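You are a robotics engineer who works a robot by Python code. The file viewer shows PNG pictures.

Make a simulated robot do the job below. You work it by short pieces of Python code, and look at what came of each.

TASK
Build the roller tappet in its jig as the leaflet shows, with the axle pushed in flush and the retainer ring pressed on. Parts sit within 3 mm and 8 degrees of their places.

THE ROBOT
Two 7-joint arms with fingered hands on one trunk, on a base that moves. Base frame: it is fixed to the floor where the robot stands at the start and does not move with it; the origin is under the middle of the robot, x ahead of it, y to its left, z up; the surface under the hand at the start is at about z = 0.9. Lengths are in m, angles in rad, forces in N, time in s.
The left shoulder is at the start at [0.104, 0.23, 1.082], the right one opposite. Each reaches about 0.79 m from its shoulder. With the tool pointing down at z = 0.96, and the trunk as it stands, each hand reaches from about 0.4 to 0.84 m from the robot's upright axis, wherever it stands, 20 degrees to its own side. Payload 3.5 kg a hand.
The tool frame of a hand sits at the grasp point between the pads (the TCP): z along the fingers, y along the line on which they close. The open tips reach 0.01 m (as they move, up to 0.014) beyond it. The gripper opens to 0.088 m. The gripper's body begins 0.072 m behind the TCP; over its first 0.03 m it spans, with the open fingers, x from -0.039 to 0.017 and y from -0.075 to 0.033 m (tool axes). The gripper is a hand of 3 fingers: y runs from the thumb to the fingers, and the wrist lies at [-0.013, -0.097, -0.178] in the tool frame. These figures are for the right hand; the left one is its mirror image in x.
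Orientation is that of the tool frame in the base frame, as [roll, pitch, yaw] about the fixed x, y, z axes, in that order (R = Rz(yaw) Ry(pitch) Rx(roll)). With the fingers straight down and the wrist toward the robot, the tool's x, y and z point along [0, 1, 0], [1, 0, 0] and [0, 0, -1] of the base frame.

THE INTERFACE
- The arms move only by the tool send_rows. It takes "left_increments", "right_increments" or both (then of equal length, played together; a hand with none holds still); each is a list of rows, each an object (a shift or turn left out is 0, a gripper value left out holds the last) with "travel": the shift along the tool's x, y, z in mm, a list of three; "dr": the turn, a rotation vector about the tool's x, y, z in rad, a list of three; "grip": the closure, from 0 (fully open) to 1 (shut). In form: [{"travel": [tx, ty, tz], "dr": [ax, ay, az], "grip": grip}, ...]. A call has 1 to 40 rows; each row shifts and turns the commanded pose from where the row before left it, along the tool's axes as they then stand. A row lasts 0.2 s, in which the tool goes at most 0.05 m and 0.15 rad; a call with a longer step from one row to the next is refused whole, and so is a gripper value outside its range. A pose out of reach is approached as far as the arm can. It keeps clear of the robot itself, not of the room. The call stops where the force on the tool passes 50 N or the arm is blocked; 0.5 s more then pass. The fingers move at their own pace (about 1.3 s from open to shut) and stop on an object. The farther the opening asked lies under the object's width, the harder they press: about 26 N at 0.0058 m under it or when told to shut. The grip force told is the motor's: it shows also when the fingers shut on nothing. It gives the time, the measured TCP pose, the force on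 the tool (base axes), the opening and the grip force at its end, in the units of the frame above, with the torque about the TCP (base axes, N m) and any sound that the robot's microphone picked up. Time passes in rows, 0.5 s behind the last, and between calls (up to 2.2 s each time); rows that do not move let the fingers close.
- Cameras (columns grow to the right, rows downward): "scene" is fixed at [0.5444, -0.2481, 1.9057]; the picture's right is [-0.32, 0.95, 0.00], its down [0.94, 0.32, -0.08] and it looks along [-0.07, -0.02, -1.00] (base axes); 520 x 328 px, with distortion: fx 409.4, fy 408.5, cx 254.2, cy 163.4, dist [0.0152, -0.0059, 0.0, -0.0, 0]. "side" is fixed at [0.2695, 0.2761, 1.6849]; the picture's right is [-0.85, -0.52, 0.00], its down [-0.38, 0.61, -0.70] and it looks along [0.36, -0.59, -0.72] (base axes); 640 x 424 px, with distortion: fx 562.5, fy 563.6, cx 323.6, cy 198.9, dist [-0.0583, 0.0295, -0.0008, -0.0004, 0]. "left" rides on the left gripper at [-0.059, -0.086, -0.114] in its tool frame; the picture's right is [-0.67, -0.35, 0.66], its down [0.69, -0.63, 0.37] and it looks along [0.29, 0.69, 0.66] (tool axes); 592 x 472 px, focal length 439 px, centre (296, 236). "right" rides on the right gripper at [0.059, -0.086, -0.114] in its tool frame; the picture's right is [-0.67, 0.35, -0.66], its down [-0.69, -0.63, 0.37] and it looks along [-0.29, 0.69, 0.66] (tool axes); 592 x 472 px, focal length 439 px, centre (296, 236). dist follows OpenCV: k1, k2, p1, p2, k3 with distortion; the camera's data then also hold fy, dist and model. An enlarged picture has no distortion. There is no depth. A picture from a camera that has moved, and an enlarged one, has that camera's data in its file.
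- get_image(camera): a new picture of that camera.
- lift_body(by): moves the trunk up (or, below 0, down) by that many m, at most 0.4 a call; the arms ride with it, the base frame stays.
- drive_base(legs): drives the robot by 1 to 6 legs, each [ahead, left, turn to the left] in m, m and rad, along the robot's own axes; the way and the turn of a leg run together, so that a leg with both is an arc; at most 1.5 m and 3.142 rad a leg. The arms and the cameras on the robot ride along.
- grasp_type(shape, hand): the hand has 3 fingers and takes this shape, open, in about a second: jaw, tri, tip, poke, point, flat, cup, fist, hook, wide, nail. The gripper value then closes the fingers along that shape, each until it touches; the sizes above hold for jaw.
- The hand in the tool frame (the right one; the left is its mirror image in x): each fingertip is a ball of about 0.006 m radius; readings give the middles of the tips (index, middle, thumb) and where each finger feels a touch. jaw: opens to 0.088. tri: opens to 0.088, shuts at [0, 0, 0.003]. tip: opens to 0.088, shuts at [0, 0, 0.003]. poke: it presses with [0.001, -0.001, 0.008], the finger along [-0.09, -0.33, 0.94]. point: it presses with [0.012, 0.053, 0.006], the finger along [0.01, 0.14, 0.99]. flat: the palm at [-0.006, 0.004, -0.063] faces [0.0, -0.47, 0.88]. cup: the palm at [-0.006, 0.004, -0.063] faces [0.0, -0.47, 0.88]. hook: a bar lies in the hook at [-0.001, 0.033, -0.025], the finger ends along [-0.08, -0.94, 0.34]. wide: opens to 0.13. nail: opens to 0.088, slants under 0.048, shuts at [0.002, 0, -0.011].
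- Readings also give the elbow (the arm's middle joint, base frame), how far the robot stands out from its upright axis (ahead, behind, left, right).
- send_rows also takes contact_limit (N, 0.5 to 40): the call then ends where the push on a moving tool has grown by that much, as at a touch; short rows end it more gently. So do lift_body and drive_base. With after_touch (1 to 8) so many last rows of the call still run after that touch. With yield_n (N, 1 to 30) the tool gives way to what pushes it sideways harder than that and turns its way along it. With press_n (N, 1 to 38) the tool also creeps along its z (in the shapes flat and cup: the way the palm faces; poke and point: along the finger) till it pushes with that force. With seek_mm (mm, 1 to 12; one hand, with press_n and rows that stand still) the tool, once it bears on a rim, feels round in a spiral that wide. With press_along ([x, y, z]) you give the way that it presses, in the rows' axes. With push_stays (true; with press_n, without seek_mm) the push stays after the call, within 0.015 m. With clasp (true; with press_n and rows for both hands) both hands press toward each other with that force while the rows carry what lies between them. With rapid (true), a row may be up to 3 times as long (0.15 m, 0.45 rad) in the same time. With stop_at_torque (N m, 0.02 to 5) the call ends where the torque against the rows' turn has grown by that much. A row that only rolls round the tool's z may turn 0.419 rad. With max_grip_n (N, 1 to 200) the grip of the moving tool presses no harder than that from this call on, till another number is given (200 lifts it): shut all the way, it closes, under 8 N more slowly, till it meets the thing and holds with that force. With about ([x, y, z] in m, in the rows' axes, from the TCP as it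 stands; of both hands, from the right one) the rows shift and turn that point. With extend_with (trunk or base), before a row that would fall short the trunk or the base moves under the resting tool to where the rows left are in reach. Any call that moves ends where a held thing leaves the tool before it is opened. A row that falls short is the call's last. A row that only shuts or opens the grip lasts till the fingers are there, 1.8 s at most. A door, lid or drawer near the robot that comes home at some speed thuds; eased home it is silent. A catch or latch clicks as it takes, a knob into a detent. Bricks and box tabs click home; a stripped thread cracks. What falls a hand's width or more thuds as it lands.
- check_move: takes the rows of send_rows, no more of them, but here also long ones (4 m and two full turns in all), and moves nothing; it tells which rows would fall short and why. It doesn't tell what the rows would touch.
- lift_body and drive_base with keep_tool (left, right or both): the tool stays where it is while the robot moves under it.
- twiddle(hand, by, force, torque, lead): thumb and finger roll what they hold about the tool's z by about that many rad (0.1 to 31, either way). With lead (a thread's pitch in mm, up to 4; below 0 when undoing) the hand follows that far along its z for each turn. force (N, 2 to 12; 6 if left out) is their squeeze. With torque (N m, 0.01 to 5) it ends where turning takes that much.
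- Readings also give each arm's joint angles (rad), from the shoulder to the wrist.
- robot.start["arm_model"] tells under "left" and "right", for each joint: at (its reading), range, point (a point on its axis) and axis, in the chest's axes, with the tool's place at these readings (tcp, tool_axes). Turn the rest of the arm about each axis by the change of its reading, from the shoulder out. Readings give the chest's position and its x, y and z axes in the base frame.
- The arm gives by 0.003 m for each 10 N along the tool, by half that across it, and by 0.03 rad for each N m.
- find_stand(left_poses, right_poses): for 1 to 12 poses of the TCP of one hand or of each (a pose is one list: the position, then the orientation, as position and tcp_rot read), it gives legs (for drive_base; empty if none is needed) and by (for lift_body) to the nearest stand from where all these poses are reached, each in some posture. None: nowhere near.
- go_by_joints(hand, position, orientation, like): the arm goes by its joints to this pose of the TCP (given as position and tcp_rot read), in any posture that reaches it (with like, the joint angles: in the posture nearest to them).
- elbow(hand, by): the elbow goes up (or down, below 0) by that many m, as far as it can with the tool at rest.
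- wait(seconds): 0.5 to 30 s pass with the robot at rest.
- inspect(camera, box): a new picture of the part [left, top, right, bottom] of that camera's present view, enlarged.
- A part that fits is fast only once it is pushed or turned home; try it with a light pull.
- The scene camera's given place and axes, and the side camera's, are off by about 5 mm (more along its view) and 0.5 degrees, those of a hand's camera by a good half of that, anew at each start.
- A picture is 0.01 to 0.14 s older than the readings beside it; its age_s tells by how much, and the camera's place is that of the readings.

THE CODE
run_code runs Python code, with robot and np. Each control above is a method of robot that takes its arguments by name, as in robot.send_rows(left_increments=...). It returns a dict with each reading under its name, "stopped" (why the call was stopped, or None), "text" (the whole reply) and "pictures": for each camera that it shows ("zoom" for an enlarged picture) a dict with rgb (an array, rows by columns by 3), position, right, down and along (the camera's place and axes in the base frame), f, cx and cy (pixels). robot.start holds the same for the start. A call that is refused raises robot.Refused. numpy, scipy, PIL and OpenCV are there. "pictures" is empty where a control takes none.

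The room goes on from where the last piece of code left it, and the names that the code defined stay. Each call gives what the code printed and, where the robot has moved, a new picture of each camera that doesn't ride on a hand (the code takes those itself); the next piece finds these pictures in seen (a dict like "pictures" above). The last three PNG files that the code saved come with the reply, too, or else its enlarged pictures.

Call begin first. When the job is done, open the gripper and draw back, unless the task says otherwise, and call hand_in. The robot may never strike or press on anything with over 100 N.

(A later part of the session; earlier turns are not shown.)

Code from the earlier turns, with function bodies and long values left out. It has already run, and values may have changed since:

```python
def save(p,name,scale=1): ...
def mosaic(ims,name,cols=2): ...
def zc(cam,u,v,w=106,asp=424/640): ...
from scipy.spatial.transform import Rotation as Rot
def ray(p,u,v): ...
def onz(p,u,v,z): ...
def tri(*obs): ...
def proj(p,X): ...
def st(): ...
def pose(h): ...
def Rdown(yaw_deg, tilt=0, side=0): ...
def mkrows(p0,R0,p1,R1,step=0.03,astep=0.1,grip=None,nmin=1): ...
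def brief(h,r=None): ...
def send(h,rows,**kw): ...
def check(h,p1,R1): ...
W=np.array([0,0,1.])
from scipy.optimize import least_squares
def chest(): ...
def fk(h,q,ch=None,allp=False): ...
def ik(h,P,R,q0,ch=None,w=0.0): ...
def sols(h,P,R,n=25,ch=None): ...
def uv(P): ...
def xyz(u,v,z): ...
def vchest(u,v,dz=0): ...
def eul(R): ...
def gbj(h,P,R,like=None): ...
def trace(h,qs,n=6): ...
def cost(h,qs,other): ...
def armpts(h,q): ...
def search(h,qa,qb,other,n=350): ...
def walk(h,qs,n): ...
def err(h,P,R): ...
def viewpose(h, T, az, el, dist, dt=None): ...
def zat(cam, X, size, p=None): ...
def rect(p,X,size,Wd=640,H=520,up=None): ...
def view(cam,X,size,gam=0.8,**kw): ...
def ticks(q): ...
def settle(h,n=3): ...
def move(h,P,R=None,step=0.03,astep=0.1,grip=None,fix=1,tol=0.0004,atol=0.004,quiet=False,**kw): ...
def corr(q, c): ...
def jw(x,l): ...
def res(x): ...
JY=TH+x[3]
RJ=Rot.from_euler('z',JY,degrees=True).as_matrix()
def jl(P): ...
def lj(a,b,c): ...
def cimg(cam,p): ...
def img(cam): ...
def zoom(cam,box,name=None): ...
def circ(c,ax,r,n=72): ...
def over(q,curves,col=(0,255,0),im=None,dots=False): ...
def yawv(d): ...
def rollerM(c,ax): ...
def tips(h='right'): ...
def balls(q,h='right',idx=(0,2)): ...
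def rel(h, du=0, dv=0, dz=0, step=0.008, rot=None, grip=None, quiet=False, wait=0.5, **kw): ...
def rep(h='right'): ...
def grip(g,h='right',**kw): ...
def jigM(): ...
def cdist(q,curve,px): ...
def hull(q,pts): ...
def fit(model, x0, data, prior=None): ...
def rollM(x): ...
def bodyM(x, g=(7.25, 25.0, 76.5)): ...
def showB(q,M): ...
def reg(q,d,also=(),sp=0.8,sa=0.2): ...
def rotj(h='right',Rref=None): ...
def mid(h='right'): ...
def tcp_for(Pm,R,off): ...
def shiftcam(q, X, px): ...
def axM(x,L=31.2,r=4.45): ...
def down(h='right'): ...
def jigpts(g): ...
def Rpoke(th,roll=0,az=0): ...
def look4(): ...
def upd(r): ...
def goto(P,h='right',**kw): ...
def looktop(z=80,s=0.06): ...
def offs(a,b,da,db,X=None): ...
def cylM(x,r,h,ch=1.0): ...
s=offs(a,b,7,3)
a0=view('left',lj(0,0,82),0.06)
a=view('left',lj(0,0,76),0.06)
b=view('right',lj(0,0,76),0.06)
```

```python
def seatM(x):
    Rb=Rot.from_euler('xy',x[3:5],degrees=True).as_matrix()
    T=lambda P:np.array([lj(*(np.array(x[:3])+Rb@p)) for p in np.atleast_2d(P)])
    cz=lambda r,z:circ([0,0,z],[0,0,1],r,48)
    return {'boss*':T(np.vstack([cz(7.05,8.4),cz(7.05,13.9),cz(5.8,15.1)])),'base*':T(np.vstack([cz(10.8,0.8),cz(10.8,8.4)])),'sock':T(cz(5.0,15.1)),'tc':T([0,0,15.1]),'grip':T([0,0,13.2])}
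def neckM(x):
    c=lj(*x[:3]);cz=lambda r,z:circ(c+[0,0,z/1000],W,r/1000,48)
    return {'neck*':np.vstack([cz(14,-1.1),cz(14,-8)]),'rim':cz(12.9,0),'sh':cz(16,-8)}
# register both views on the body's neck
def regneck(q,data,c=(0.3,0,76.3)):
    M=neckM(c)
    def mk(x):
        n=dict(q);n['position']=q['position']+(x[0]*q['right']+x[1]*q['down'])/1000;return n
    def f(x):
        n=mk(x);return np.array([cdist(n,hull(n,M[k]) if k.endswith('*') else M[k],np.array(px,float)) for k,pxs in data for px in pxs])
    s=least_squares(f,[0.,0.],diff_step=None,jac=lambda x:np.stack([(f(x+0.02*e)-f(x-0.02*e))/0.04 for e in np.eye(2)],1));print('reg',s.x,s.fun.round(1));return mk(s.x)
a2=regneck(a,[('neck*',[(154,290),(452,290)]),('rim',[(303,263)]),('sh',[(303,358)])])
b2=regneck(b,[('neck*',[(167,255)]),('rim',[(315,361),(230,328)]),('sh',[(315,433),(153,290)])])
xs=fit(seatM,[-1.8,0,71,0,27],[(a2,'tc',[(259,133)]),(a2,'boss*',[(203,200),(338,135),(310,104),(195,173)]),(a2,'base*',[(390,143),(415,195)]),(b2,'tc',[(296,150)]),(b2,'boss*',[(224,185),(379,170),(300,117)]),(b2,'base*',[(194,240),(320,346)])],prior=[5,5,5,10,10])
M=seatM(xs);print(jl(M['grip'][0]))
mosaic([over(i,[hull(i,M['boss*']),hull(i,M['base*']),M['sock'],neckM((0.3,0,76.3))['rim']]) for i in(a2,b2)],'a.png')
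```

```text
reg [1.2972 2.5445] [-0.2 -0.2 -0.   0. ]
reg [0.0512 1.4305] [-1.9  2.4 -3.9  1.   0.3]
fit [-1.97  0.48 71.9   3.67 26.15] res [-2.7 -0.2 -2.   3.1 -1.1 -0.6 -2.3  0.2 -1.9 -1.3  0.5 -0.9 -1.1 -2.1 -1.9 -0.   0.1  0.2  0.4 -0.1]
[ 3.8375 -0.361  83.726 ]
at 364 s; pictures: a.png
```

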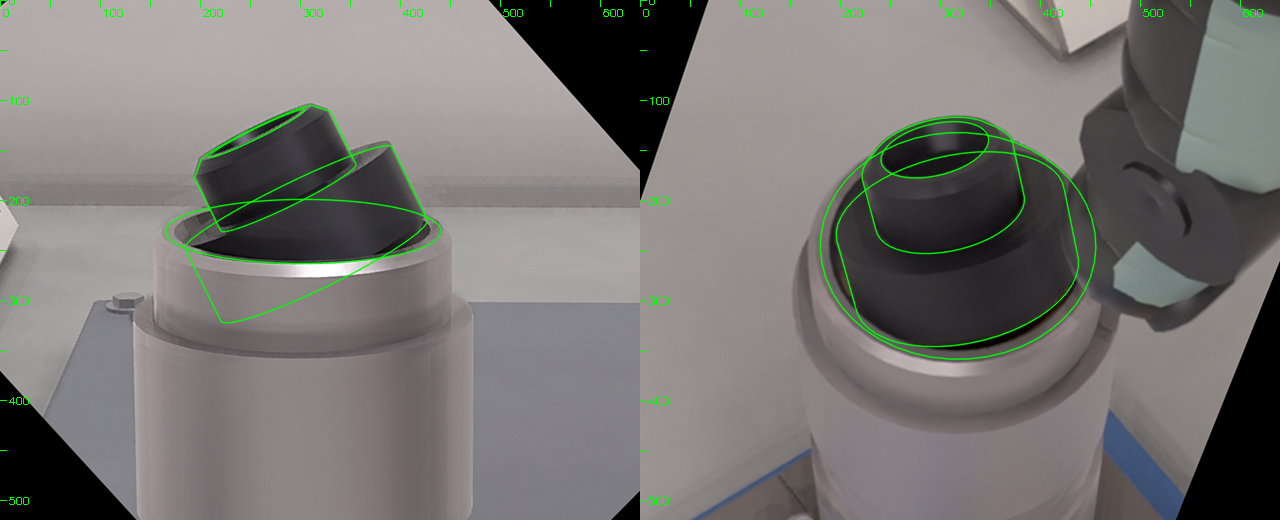

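```python
GP=lj(*(xs[:3]+Rot.from_euler('xy',xs[3:5],degrees=True).apply([0,0,13.7])));print(jl(GP))
rel('right',0,0,15,step=0.01)
r=upd(robot.grasp_type(shape='tip',hand='right'));grip(0.72)
RT=Rdown(JY+82,0,6);TOFF=[0.0,-0.001,0.0028]
print(check('right',tcp_for(GP,RT,TOFF),RT))
move('right',tcp_for(GP+[0,0,0.04],RT,TOFF),RT,fix=0)
goto(tcp_for(GP+[0,0,0.012],RT,TOFF),step=0.005,contact_limit=2)
print(st()['right_fingertips'],jl(mid()))
a=view('left',lj(0,0,84),0.06);b=view('right',lj(0,0,84),0.06);c=view('side',lj(0,0,84),0.1)
mosaic([ticks(i) for i in(a,b,c)],'a.png')
```

```text
[ 4.0574 -0.393  84.1739]
right uv [0.6488 0.1477 1.0768] jig [  0.8   0.5 126.8] F [ 0.3 -0.7  0.4] w 0.0348 gf 0.1 stop None
right uv [0.6489 0.1476 1.0768] jig [  0.8   0.4 126.8] F [-0.6 -0.5 -0.3] w 0.0247 gf 0.1 stop None
every row is in reach
right fingertips at the last pose, as now bent (base frame): [[0.668, -0.092, 1.034], [0.668, -0.116, 1.075], [0.65, -0.124, 1.034]]
right at [0.652 0.147 1.077] err mm [ 0.5  0.7 -0.1] deg [-0.19 -0.19 -0.17] F [0.3, -0.2, -0.5] w 0.0243 gf 0.0 stop None
right uv [0.6534 0.1472 1.0498] jig [ 5.4  0.  99.8] F [ 0.1  0.  -0.1] w 0.0243 gf 0.2 stop None
[[0.0002, 0.0178, 0.0028], [-0.0072, -0.003, -0.04], [0.0002, -0.0196, 0.0037]] [ 4.7166 -0.8121 96.6236]
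at 375 s; pictures: scene, side, a.png
```

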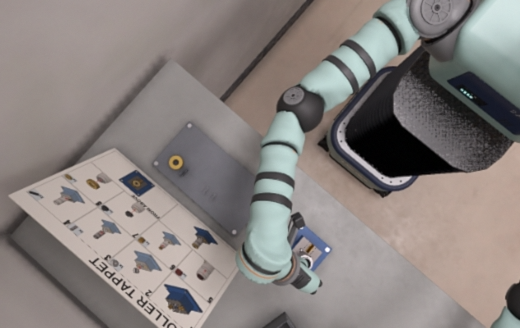

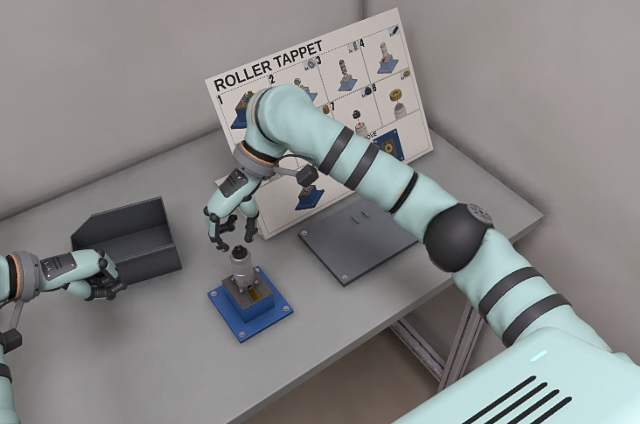

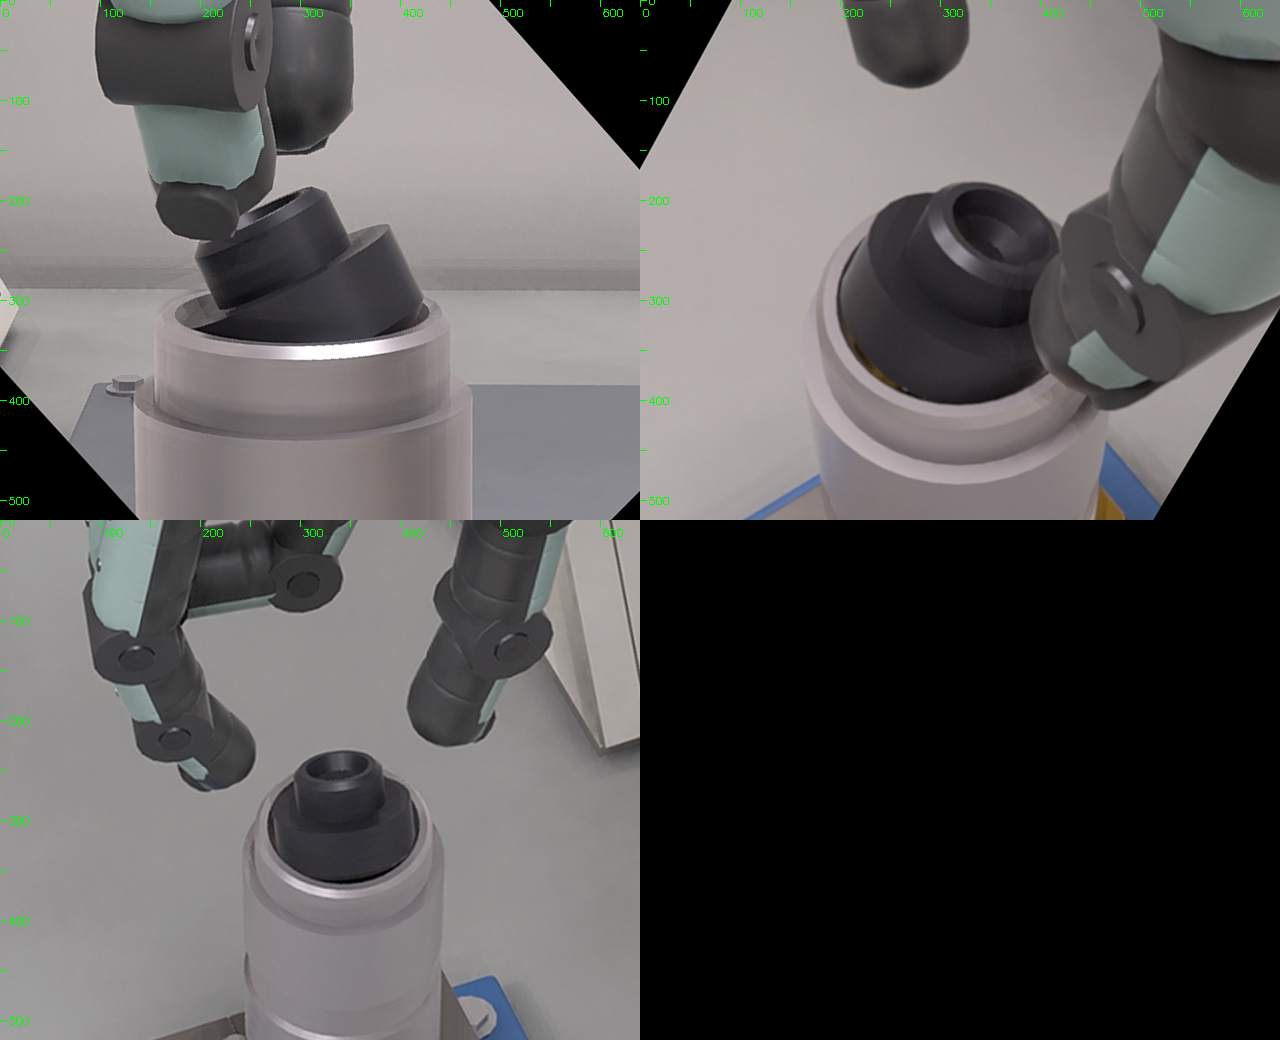

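```python
TC=M['tc'][0]
def fingerpos(views):
    # views: list of (view, seat top centre px, index px or None, thumb px or None)
    vs=[(shiftcam(q,TC,t),i,th) for q,t,i,th in views]
    I,e1=tri(*[(q,*i) for q,i,th in vs if i]);T,e2=tri(*[(q,*th) for q,i,th in vs if th])
    print('index',jl(I).round(1),e1*1000,'thumb',jl(T).round(1),e2*1000,'mid-GP',(jl((I+T)/2)-jl(GP)).round(1));return I,T
I,T=fingerpos([(a,(259,217),(215,165),(297,97)),(b,(360,226),(269,36),None),(c,(339,248),(219,233),(446,187))])
```

```text
index [ 7.4 18.1 93.9] [0.0983 0.486  0.4846] thumb [  2.4 -17.7  94.2] [0.5197 0.5197] mid-GP [0.8 0.6 9.9]
at 375 s; pictures: none, as the robot has not moved
```

```python
grip(0.77)
rel('right',-0.8,-0.2,-9.3,step=0.0015,contact_limit=1.5)
print(st()['right_fingertips'],jl(mid()),st().get('right_touch'))
def look3(z=84):
    a=view('left',lj(0,0,z),0.06);b=view('right',lj(0,0,z),0.06);c=view('side',lj(0,0,z),0.1)
    mosaic([ticks(i) for i in(a,b,c)],'a.png');return a,b,c
a,b,c=look3()
```

```text
right uv [0.6534 0.1472 1.0498] jig [ 5.4  0.  99.8] F [ 0.1 -0.1 -0.4] w 0.0194 gf 0.1 stop None
right uv [0.6516 0.1466 1.0396] jig [ 3.6 -0.6 89.6] F [ 0.3 -0.6  0.2] w 0.0195 gf 0.1 stop None
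[[-0.0005, 0.0157, 0.0041], [-0.0069, -0.0033, -0.0393], [0.0007, -0.0161, 0.0022]] [ 3.1309 -0.7679 86.5098] None
at 378 s; pictures: scene, side, a.png
```

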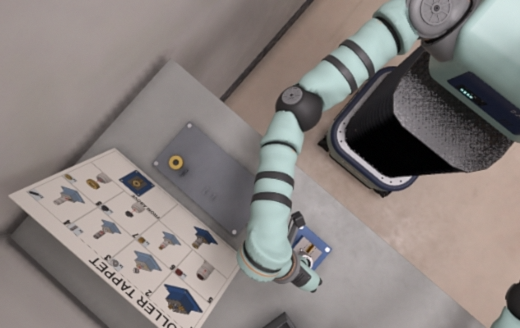

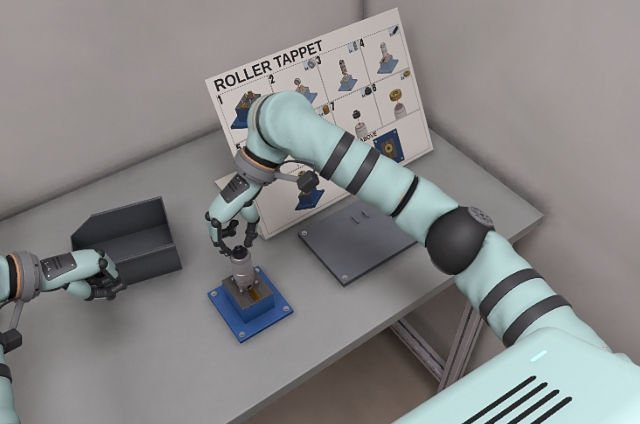

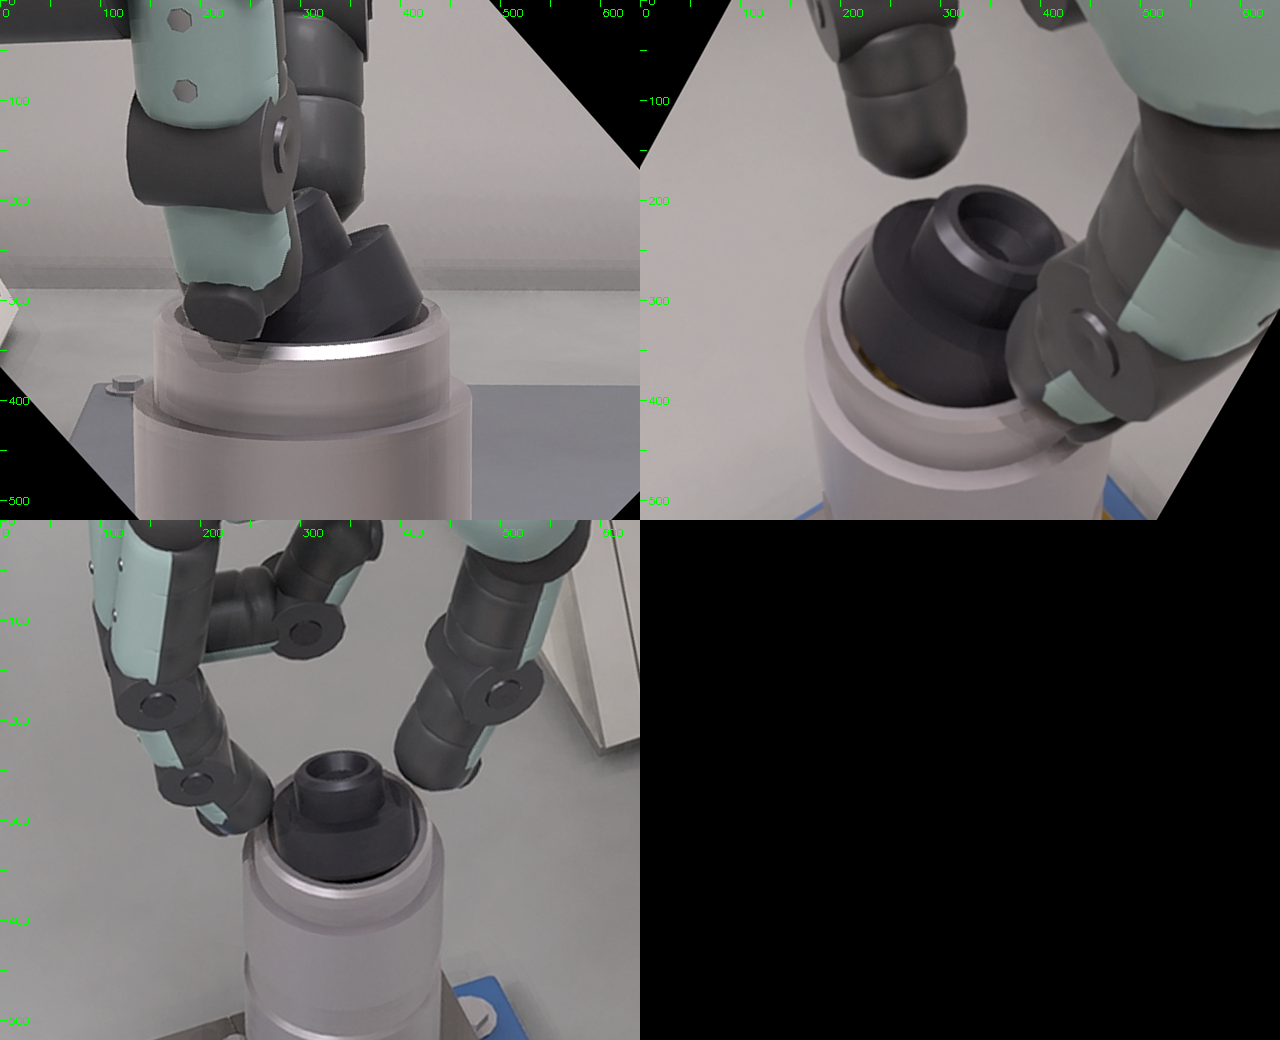

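```python
I,T=fingerpos([(a,(259,217),(240,265),(308,184)),(b,(364,229),(271,125),None),(c,(339,248),(238,279),(433,232))])
Rs=Rot.from_euler('xy',xs[3:5],degrees=True).as_matrix()
print(Rs.T@(jl(I)-xs[:3]),Rs.T@(jl(T)-xs[:3]))
```

```text
index [ 5.4 16.1 84.5] [0.0679 0.1107 0.1294] thumb [  1.1 -15.   86. ] [0.4521 0.4521] mid-GP [-0.8  0.9  1.1]
[ 1.0747 16.5435 13.5221] [ -3.4664 -14.6018  14.9877]
at 378 s; pictures: none, as the robot has not moved
```

```python
rel('right',0.8,-0.9,-1.2,rot=[2.6,0,0],step=0.0008,contact_limit=2)
a0=view('side',lj(0,0,84),0.1)
r=grip(1,max_grip_n=4);print(r['right_fingertips'],r.get('right_touch'))
a=view('left',lj(0,0,84),0.06);b=view('right',lj(0,0,84),0.06);c=view('side',lj(0,0,84),0.1)
mosaic([ticks(i) for i in(a,b,a0,c)],'a.png')
```

```text
right uv [0.6527 0.1461 1.0379] jig [ 4.6 -1.1 87.9] F [-0.3  0.2 -0.3] w 0.0195 gf 0.0 stop None
right uv [0.6528 0.1463 1.0383] jig [ 4.8 -0.9 88.3] F [ 0.6 -0.3  1.8] w 0.0122 gf 2.8 stop None
[[0.0007, 0.0079, 0.0027], [-0.0066, -0.003, -0.0426], [0.0003, -0.0138, 0.0021]] [[0.0011, 0.0061, 0.0047], None, [0.0014, -0.0106, 0.0039]]
at 381 s; pictures: scene, side, a.png
```

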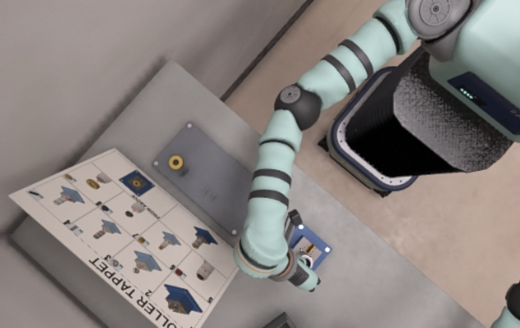

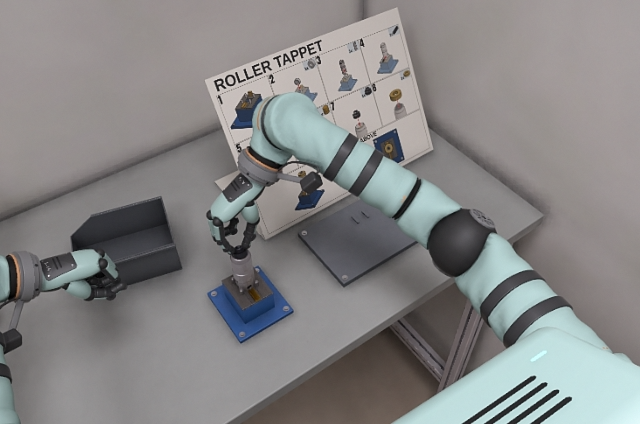

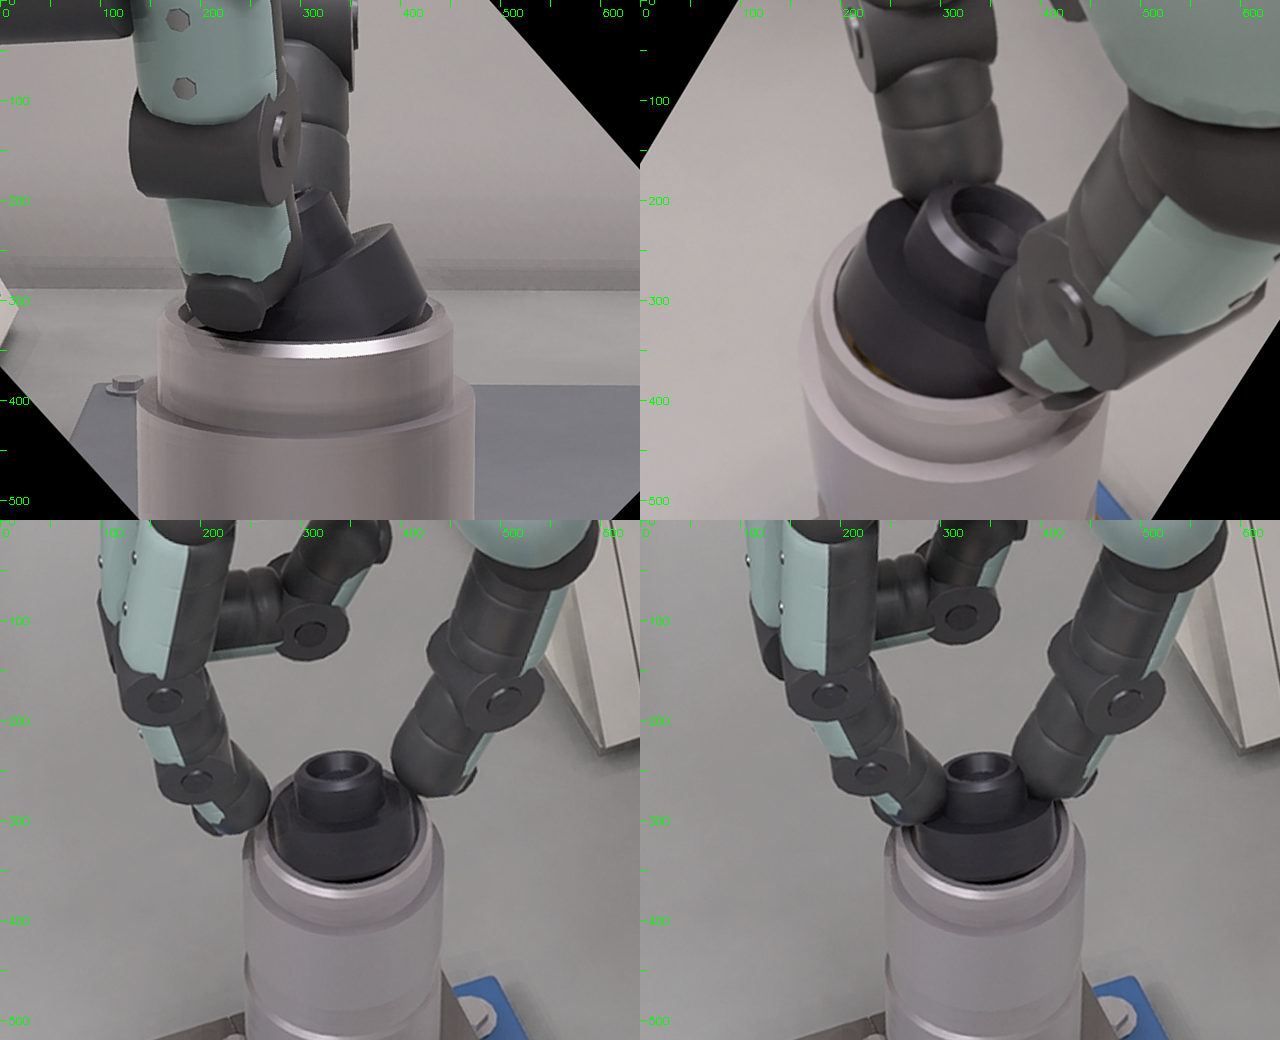

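```python
r=send('right',[{'grip':1}]*2,max_grip_n=5);rep()
rel('right',0,0,2,step=0.0007)
print(st()['right_fingertips'],st().get('right_touch'))
a0=view('side',lj(0,0,84),0.1)
def swing(piv,rv_deg,n,lift=0,**kw):
    p0,R0=pose('right');rows=[];pc,Rc=p0,R0
    for i in range(1,n+1):
        D=Rot.from_rotvec(RJ@np.radians(rv_deg)*i/n).as_matrix()
        p=piv+D@(p0-piv)+[0,0,lift/1000*i/n];R=D@R0
        rows.append({'travel':(Rc.T@(p-pc)*1000).tolist(),'dr':Rot.from_matrix(Rc.T@R).as_rotvec().tolist()});pc,Rc=p,R
    r=send('right',rows,**kw)
    if not r['stopped']: upd(robot.wait(seconds=0.5))
    rep()
if not st()['stopped']:
    swing(lj(-11.3,1.6,78),[-1.8,-13,0],8)
print(st()['right_fingertips'],st().get('right_touch'))
a=view('left',lj(0,0,84),0.06);b=view('right',lj(0,0,84),0.06);c=view('side',lj(0,0,84),0.1)
mosaic([ticks(i) for i in(a,b,a0,c)],'a.png')
```

```text
right uv [0.6528 0.1463 1.0383] jig [ 4.8 -0.9 88.3] F [ 1.2 -0.   1. ] w 0.0122 gf 2.9 stop None
right uv [0.6526 0.1471 1.0422] jig [ 4.6 -0.1 92.2] F [0.5 0.5 0.6] w 0.0121 gf 3.1 stop None
[[0.0007, 0.0079, 0.0027], [-0.0073, -0.0025, -0.0442], [0.0003, -0.0138, 0.0021]] [[-0.0001, 0.0057, 0.0031], None, [0.0001, -0.0089, 0.0028]]
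right uv [0.6493 0.147  1.0431] jig [ 1.3 -0.2 93.1] F [-0.6 -0.2 -0.2] w 0.012 gf 2.9 stop None
[[0.0007, 0.0079, 0.0027], [-0.0073, -0.0025, -0.0442], [0.0003, -0.0138, 0.0021]] [[0.0001, 0.006, 0.0037], None, [-0.0002, -0.0091, 0.0031]]
at 385 s; pictures: scene, side, a.png
```

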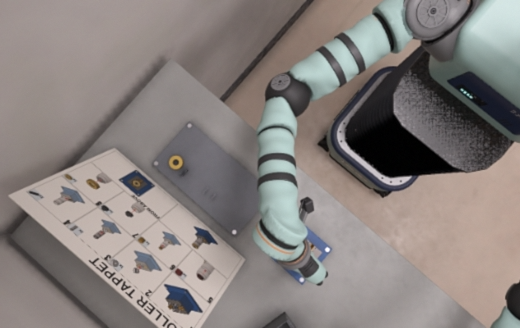

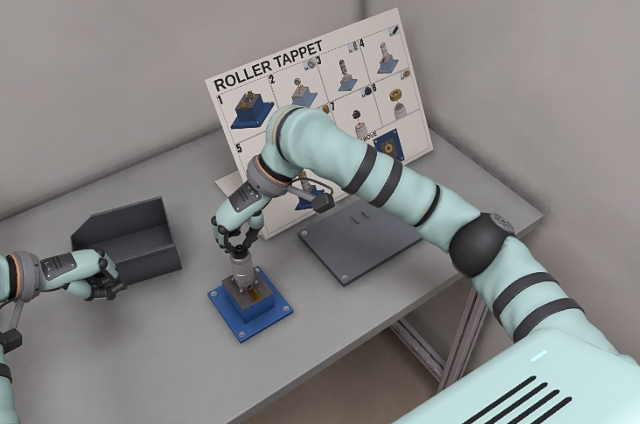

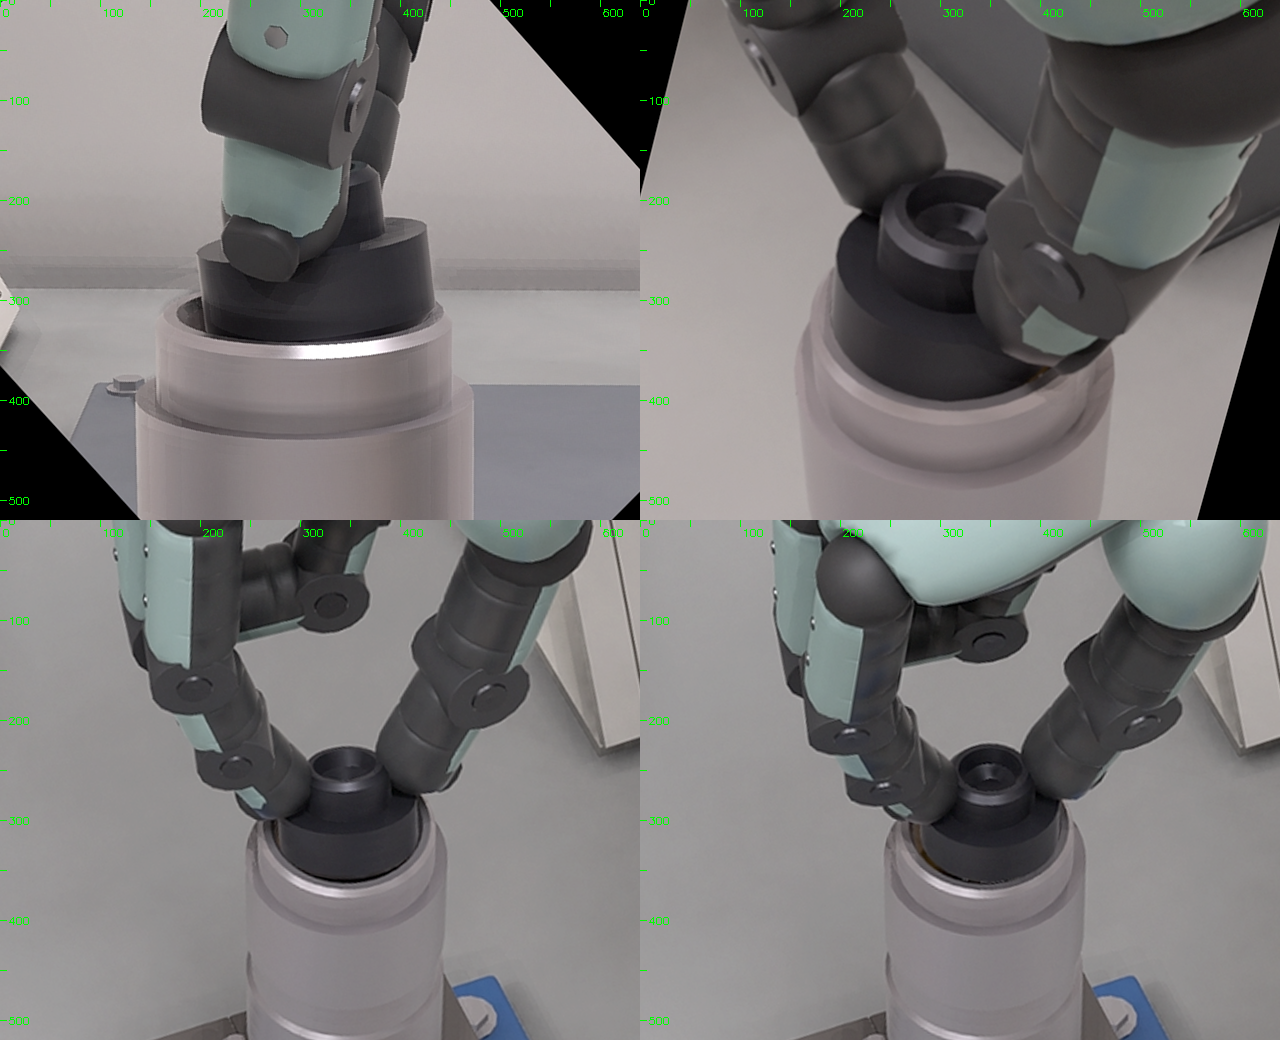

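```python
a2=regneck(a,[('neck*',[(156,370),(452,370)]),('rim',[(304,345)]),('sh',[(304,439)])])
b2=regneck(b,[('neck*',[(168,315)]),('rim',[(315,409)]),('sh',[(315,487),(154,350),(474,380)])])
c2=regneck(c,[('neck*',[(256,320),(433,320)]),('rim',[(345,368)]),('sh',[(345,414),(244,340),(445,340)])])
xs=fit(seatM,[-1,0,76,0,7],[(a2,'base*',[(198,262),(204,320),(427,230),(434,295),(400,219)]),(a2,'boss*',[(384,215)]),(b2,'boss*',[(238,230),(300,170)]),(b2,'sock',[(253,215),(300,245)]),(b2,'base*',[(195,260),(191,315),(300,400)]),(c2,'tc',[(350,244)]),(c2,'base*',[(280,310),(420,310),(350,361)])],prior=[5,5,5,10,10])
M=seatM(xs)
mosaic([over(i,[hull(i,M['boss*']),hull(i,M['base*']),M['sock'],neckM((0.3,0,76.3))['rim']]) for i in(a2,b2,c2)],'a.png')
```

```text
reg [1.211  2.6462] [ 0.1  0.1  0.3 -0.3]
reg [0.9261 0.873 ] [-1.1  1.5 -1.5  1.6  2.6]
reg [-3.9834 -2.111 ] [ 0.1  0.2  0.7 -0.7 -0.2 -0.1]
fit [-1.13 -0.31 74.8   0.88  3.79] res [-1.8 -0.1  0.2 -2.  -0.9  3.   3.   1.8  6.5  2.1  1.1 -2.5  1.8 -0.8  5.  -1.2 -1.5  1.4 -0.  -0.1 -0.2  0.1 -0.3]
at 385 s; pictures: a.png
```

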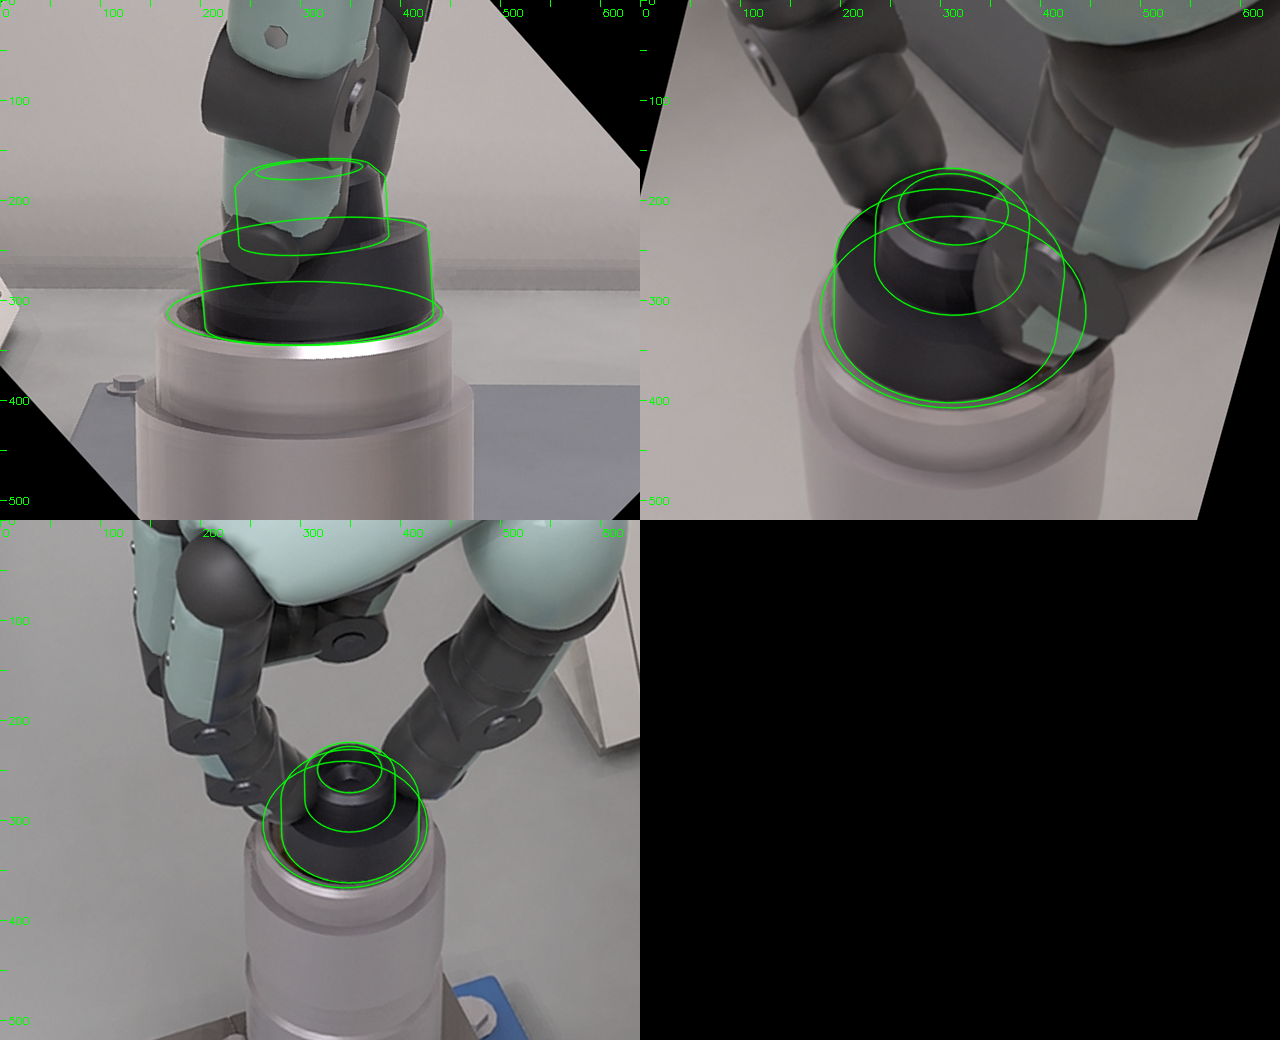

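```python
swing(lj(*xs[:3]),[-0.8,-4.5,0],4,lift=0.8)
rel('right',1.3,0.4,0,step=0.0005)
print(st()['right_fingertips'],st().get('right_touch'))
a,b,c=look3()
```

```text
right uv [0.6474 0.1488 1.0439] jig [-0.6  1.5 93.9] F [1.1 0.7 0.2] w 0.012 gf 3.0 stop None
right uv [0.6475 0.1489 1.0442] jig [-0.6  1.7 94.2] F [ 0.4 -0.5 -0.9] w 0.012 gf 3.1 stop None
[[0.0007, 0.0079, 0.0027], [-0.0073, -0.0025, -0.0442], [0.0003, -0.0138, 0.0021]] [[0.0005, 0.0054, 0.0041], None, [0.0001, -0.0091, 0.0025]]
at 388 s; pictures: scene, side, a.png
```

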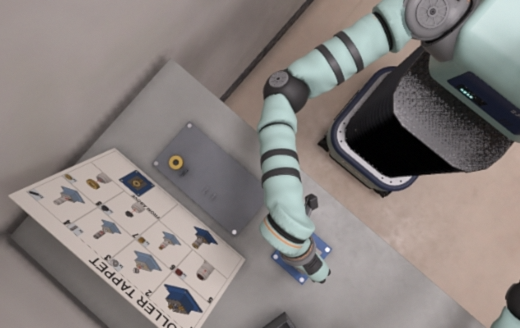

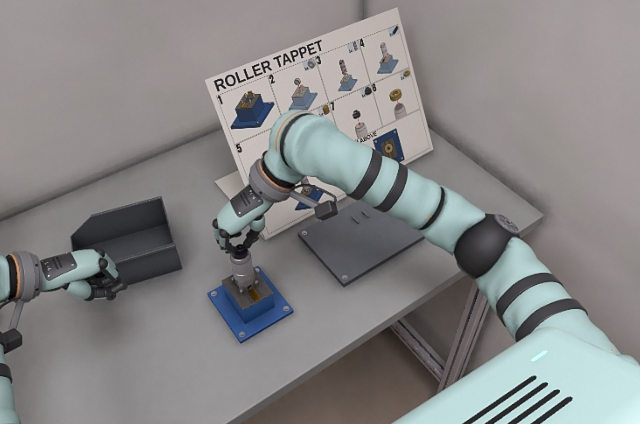

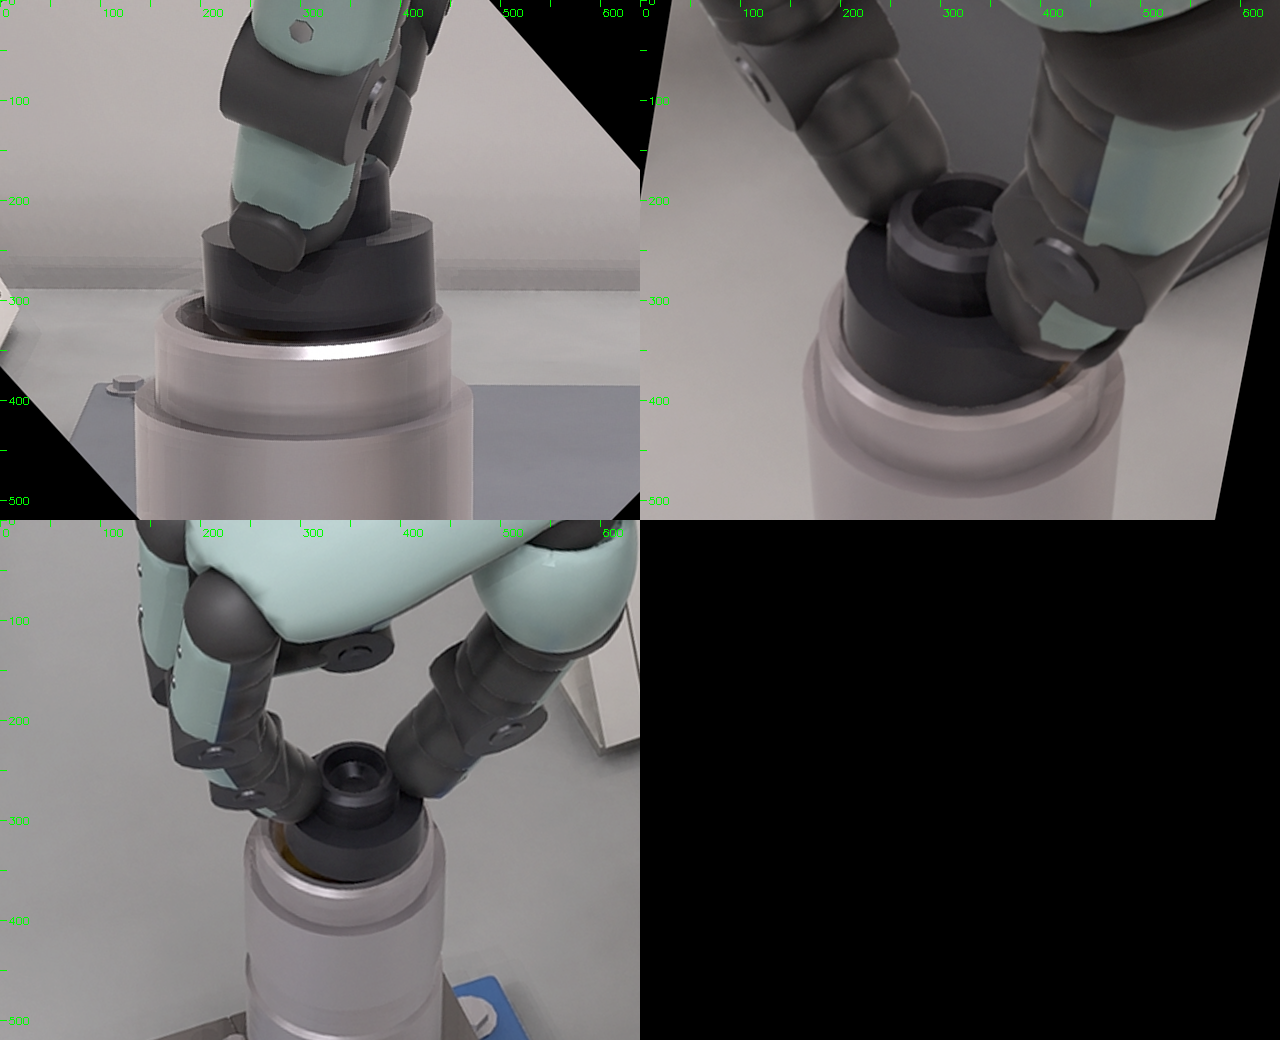

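```python
offs(a,b,16,-3);offs(a,c,16,12)
rel('right',1.4,1.0,0,step=0.0005)
swing(lj(0.3,0,76),[0,-1.5,0],2)
a,b,c=look3()
```

```text
offset u,v [-1.47 -0.85]
offset u,v [-1.44 -1.44]
right uv [0.6491 0.1481 1.0451] jig [ 1.   0.9 95.1] F [-0.5 -0.3  0.4] w 0.012 gf 3.3 stop None
right uv [0.6488 0.1481 1.0449] jig [ 0.7  0.9 94.9] F [ 0.2  0.7 -1. ] w 0.012 gf 3.4 stop None
at 391 s; pictures: scene, side, a.png
```

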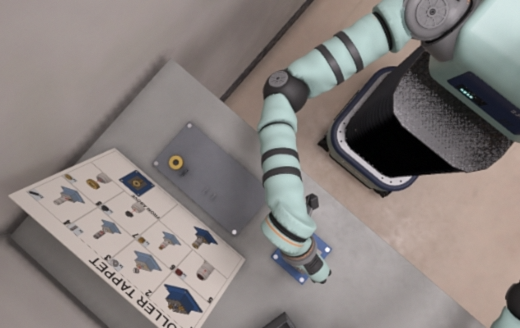

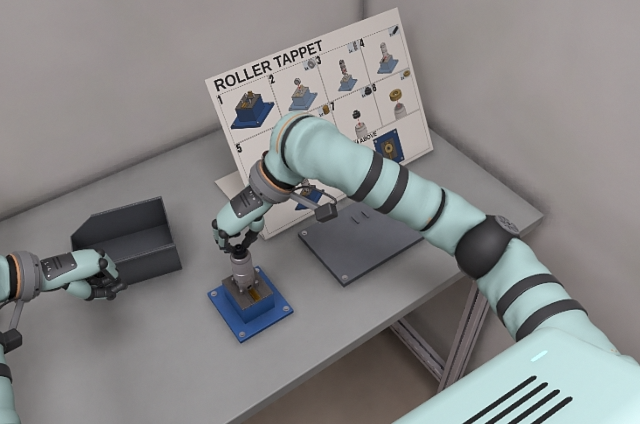

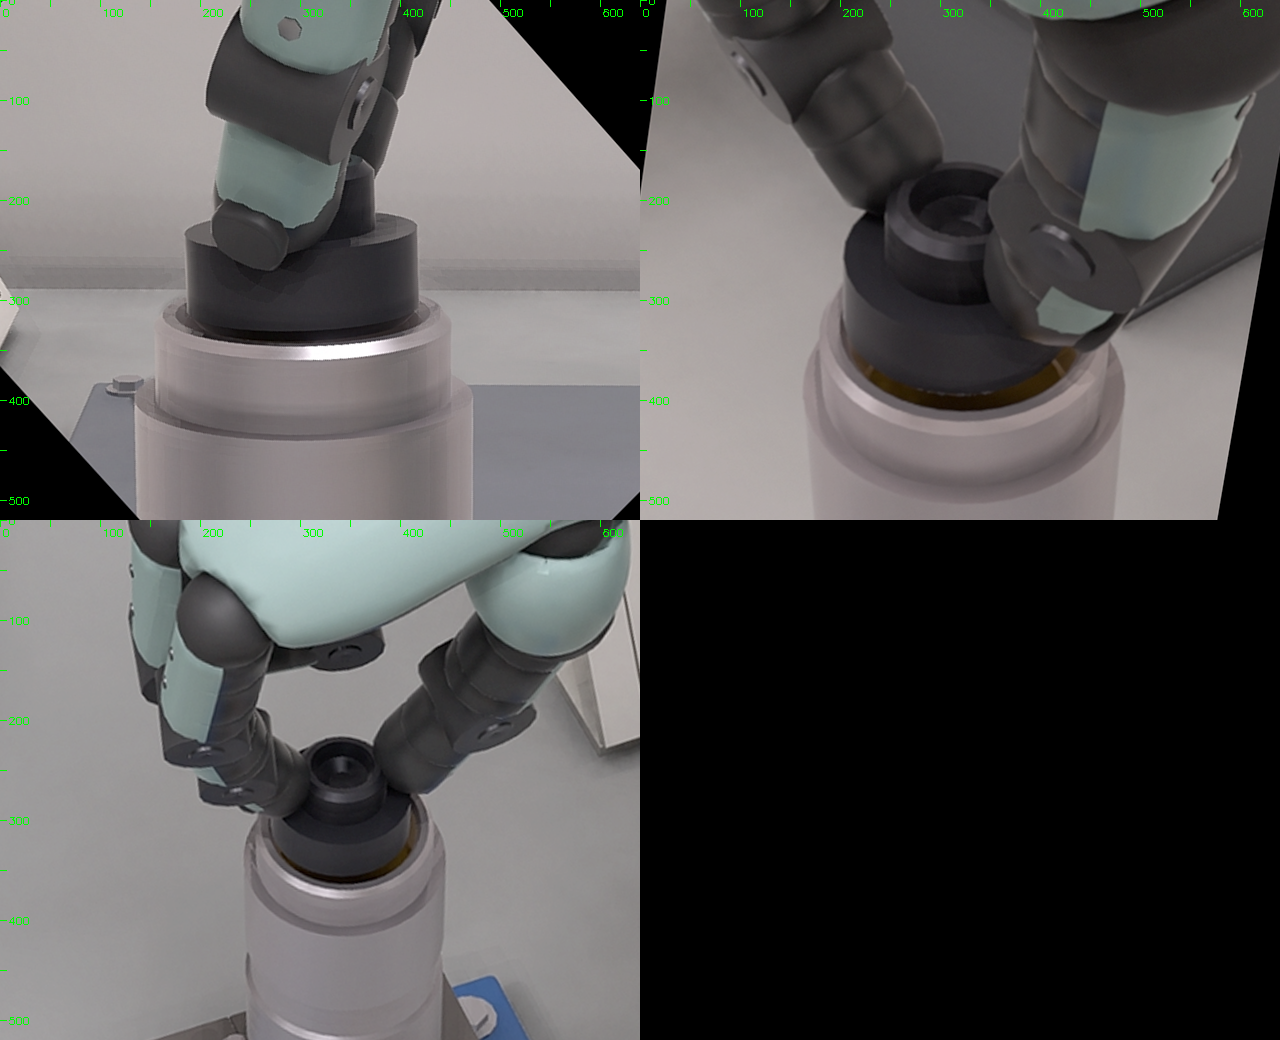

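```python
rel('right',-0.1,-0.35,-4,step=0.0007,contact_limit=1.8)
print(st()['right_fingertips'],st().get('right_touch'))
a,b,c=look3(80)
```

```text
right uv [0.649  0.1489 1.0406] jig [ 0.9  1.6 90.6] F [ 0.7 -0.1 -1. ] w 0.012 gf 3.0 stop None
[[0.0007, 0.0079, 0.0027], [-0.0073, -0.0025, -0.0442], [0.0003, -0.0138, 0.0021]] [[0.001, 0.0056, 0.003], None, [-0.0004, -0.0089, 0.0031]]
at 393 s; pictures: scene, side, a.png
```

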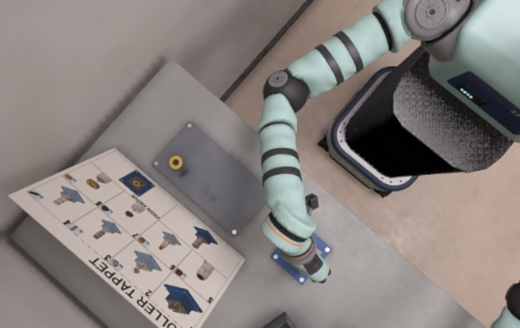

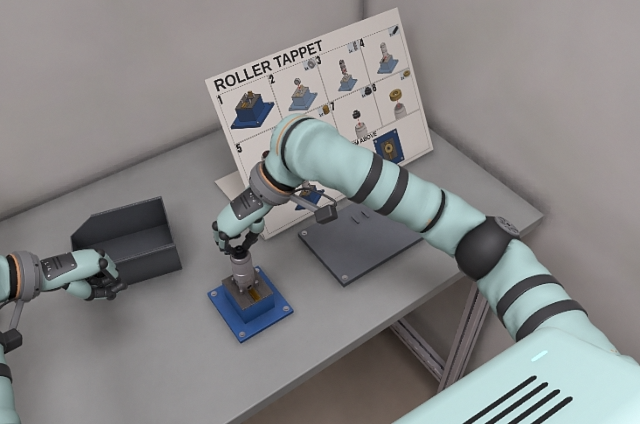

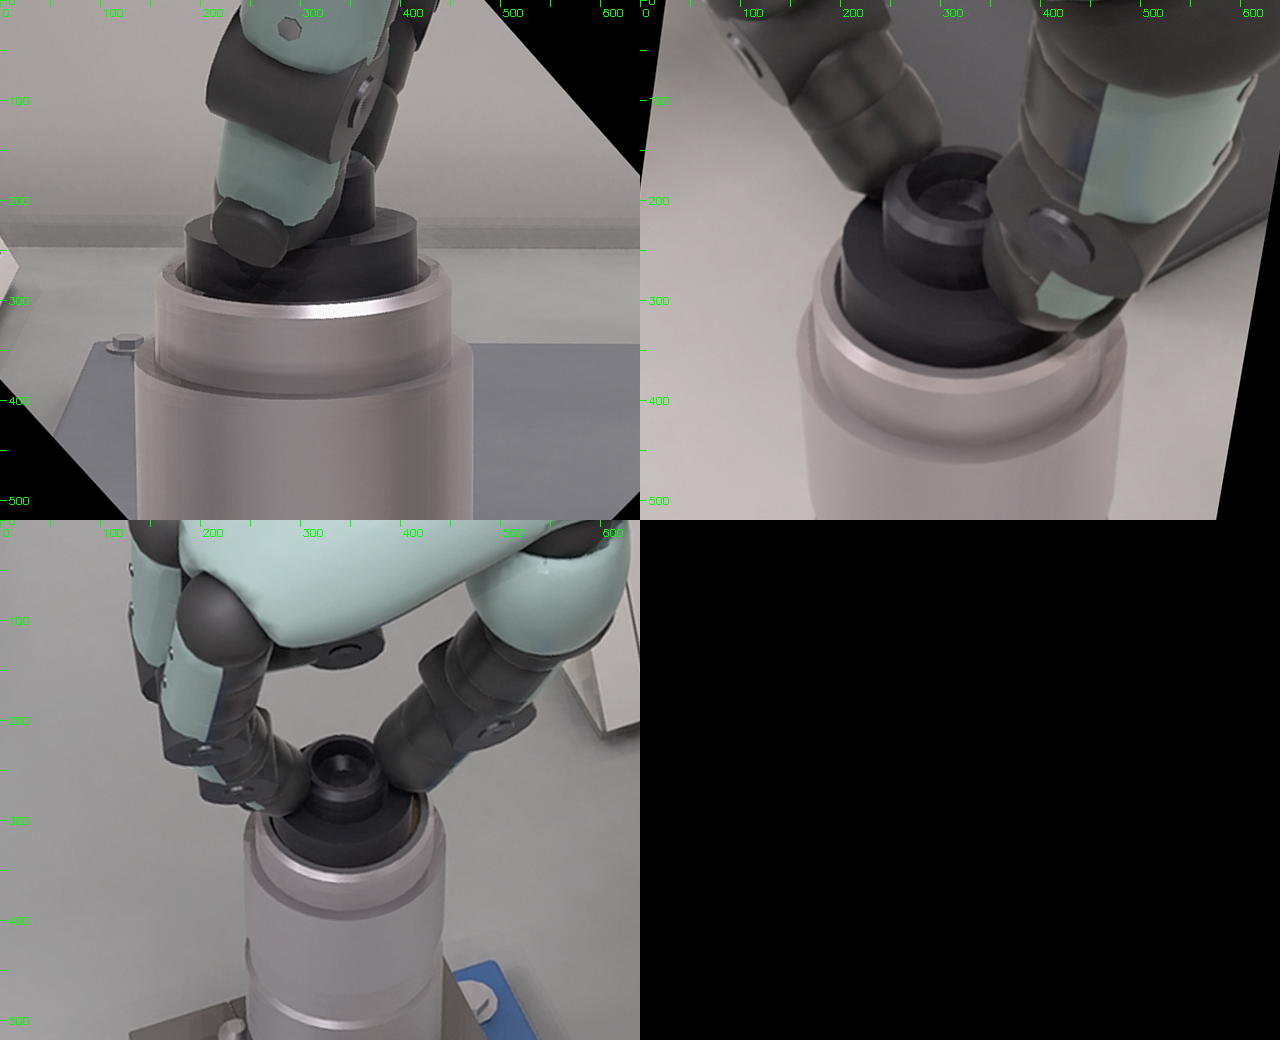

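```python
rel('right',0,-0.2,-4.5,step=0.0007,contact_limit=1.6)
a0=view('left',lj(0,0,78),0.06)
grip(0.72)
rel('right',0,0,25,step=0.006)
a=view('left',lj(0,0,78),0.06);b=view('right',lj(0,0,78),0.06);c=view('side',lj(0,0,78),0.1)
mosaic([ticks(i) for i in(a0,a,b,c)],'a.png')
```

```text
right uv [0.6488 0.1481 1.0394] jig [ 0.7  0.9 89.4] F [-0.1 -0.8  1.1] w 0.012 gf 3.6 stop stopped in row 5 (right hand): the force on the tool changed by as much as was asked; the commanded pose now lies on the row's line, as far along as the tool got
right uv [0.6489 0.1484 1.0393] jig [ 0.8  1.1 89.3] F [0.3 0.8 0. ] w 0.0244 gf 0.0 stop None
right uv [0.6494 0.1474 1.0647] jig [  1.3   0.2 114.7] F [-0.5  0.7  0. ] w 0.0243 gf 0.0 stop None
at 397 s; pictures: scene, side, a.png
```

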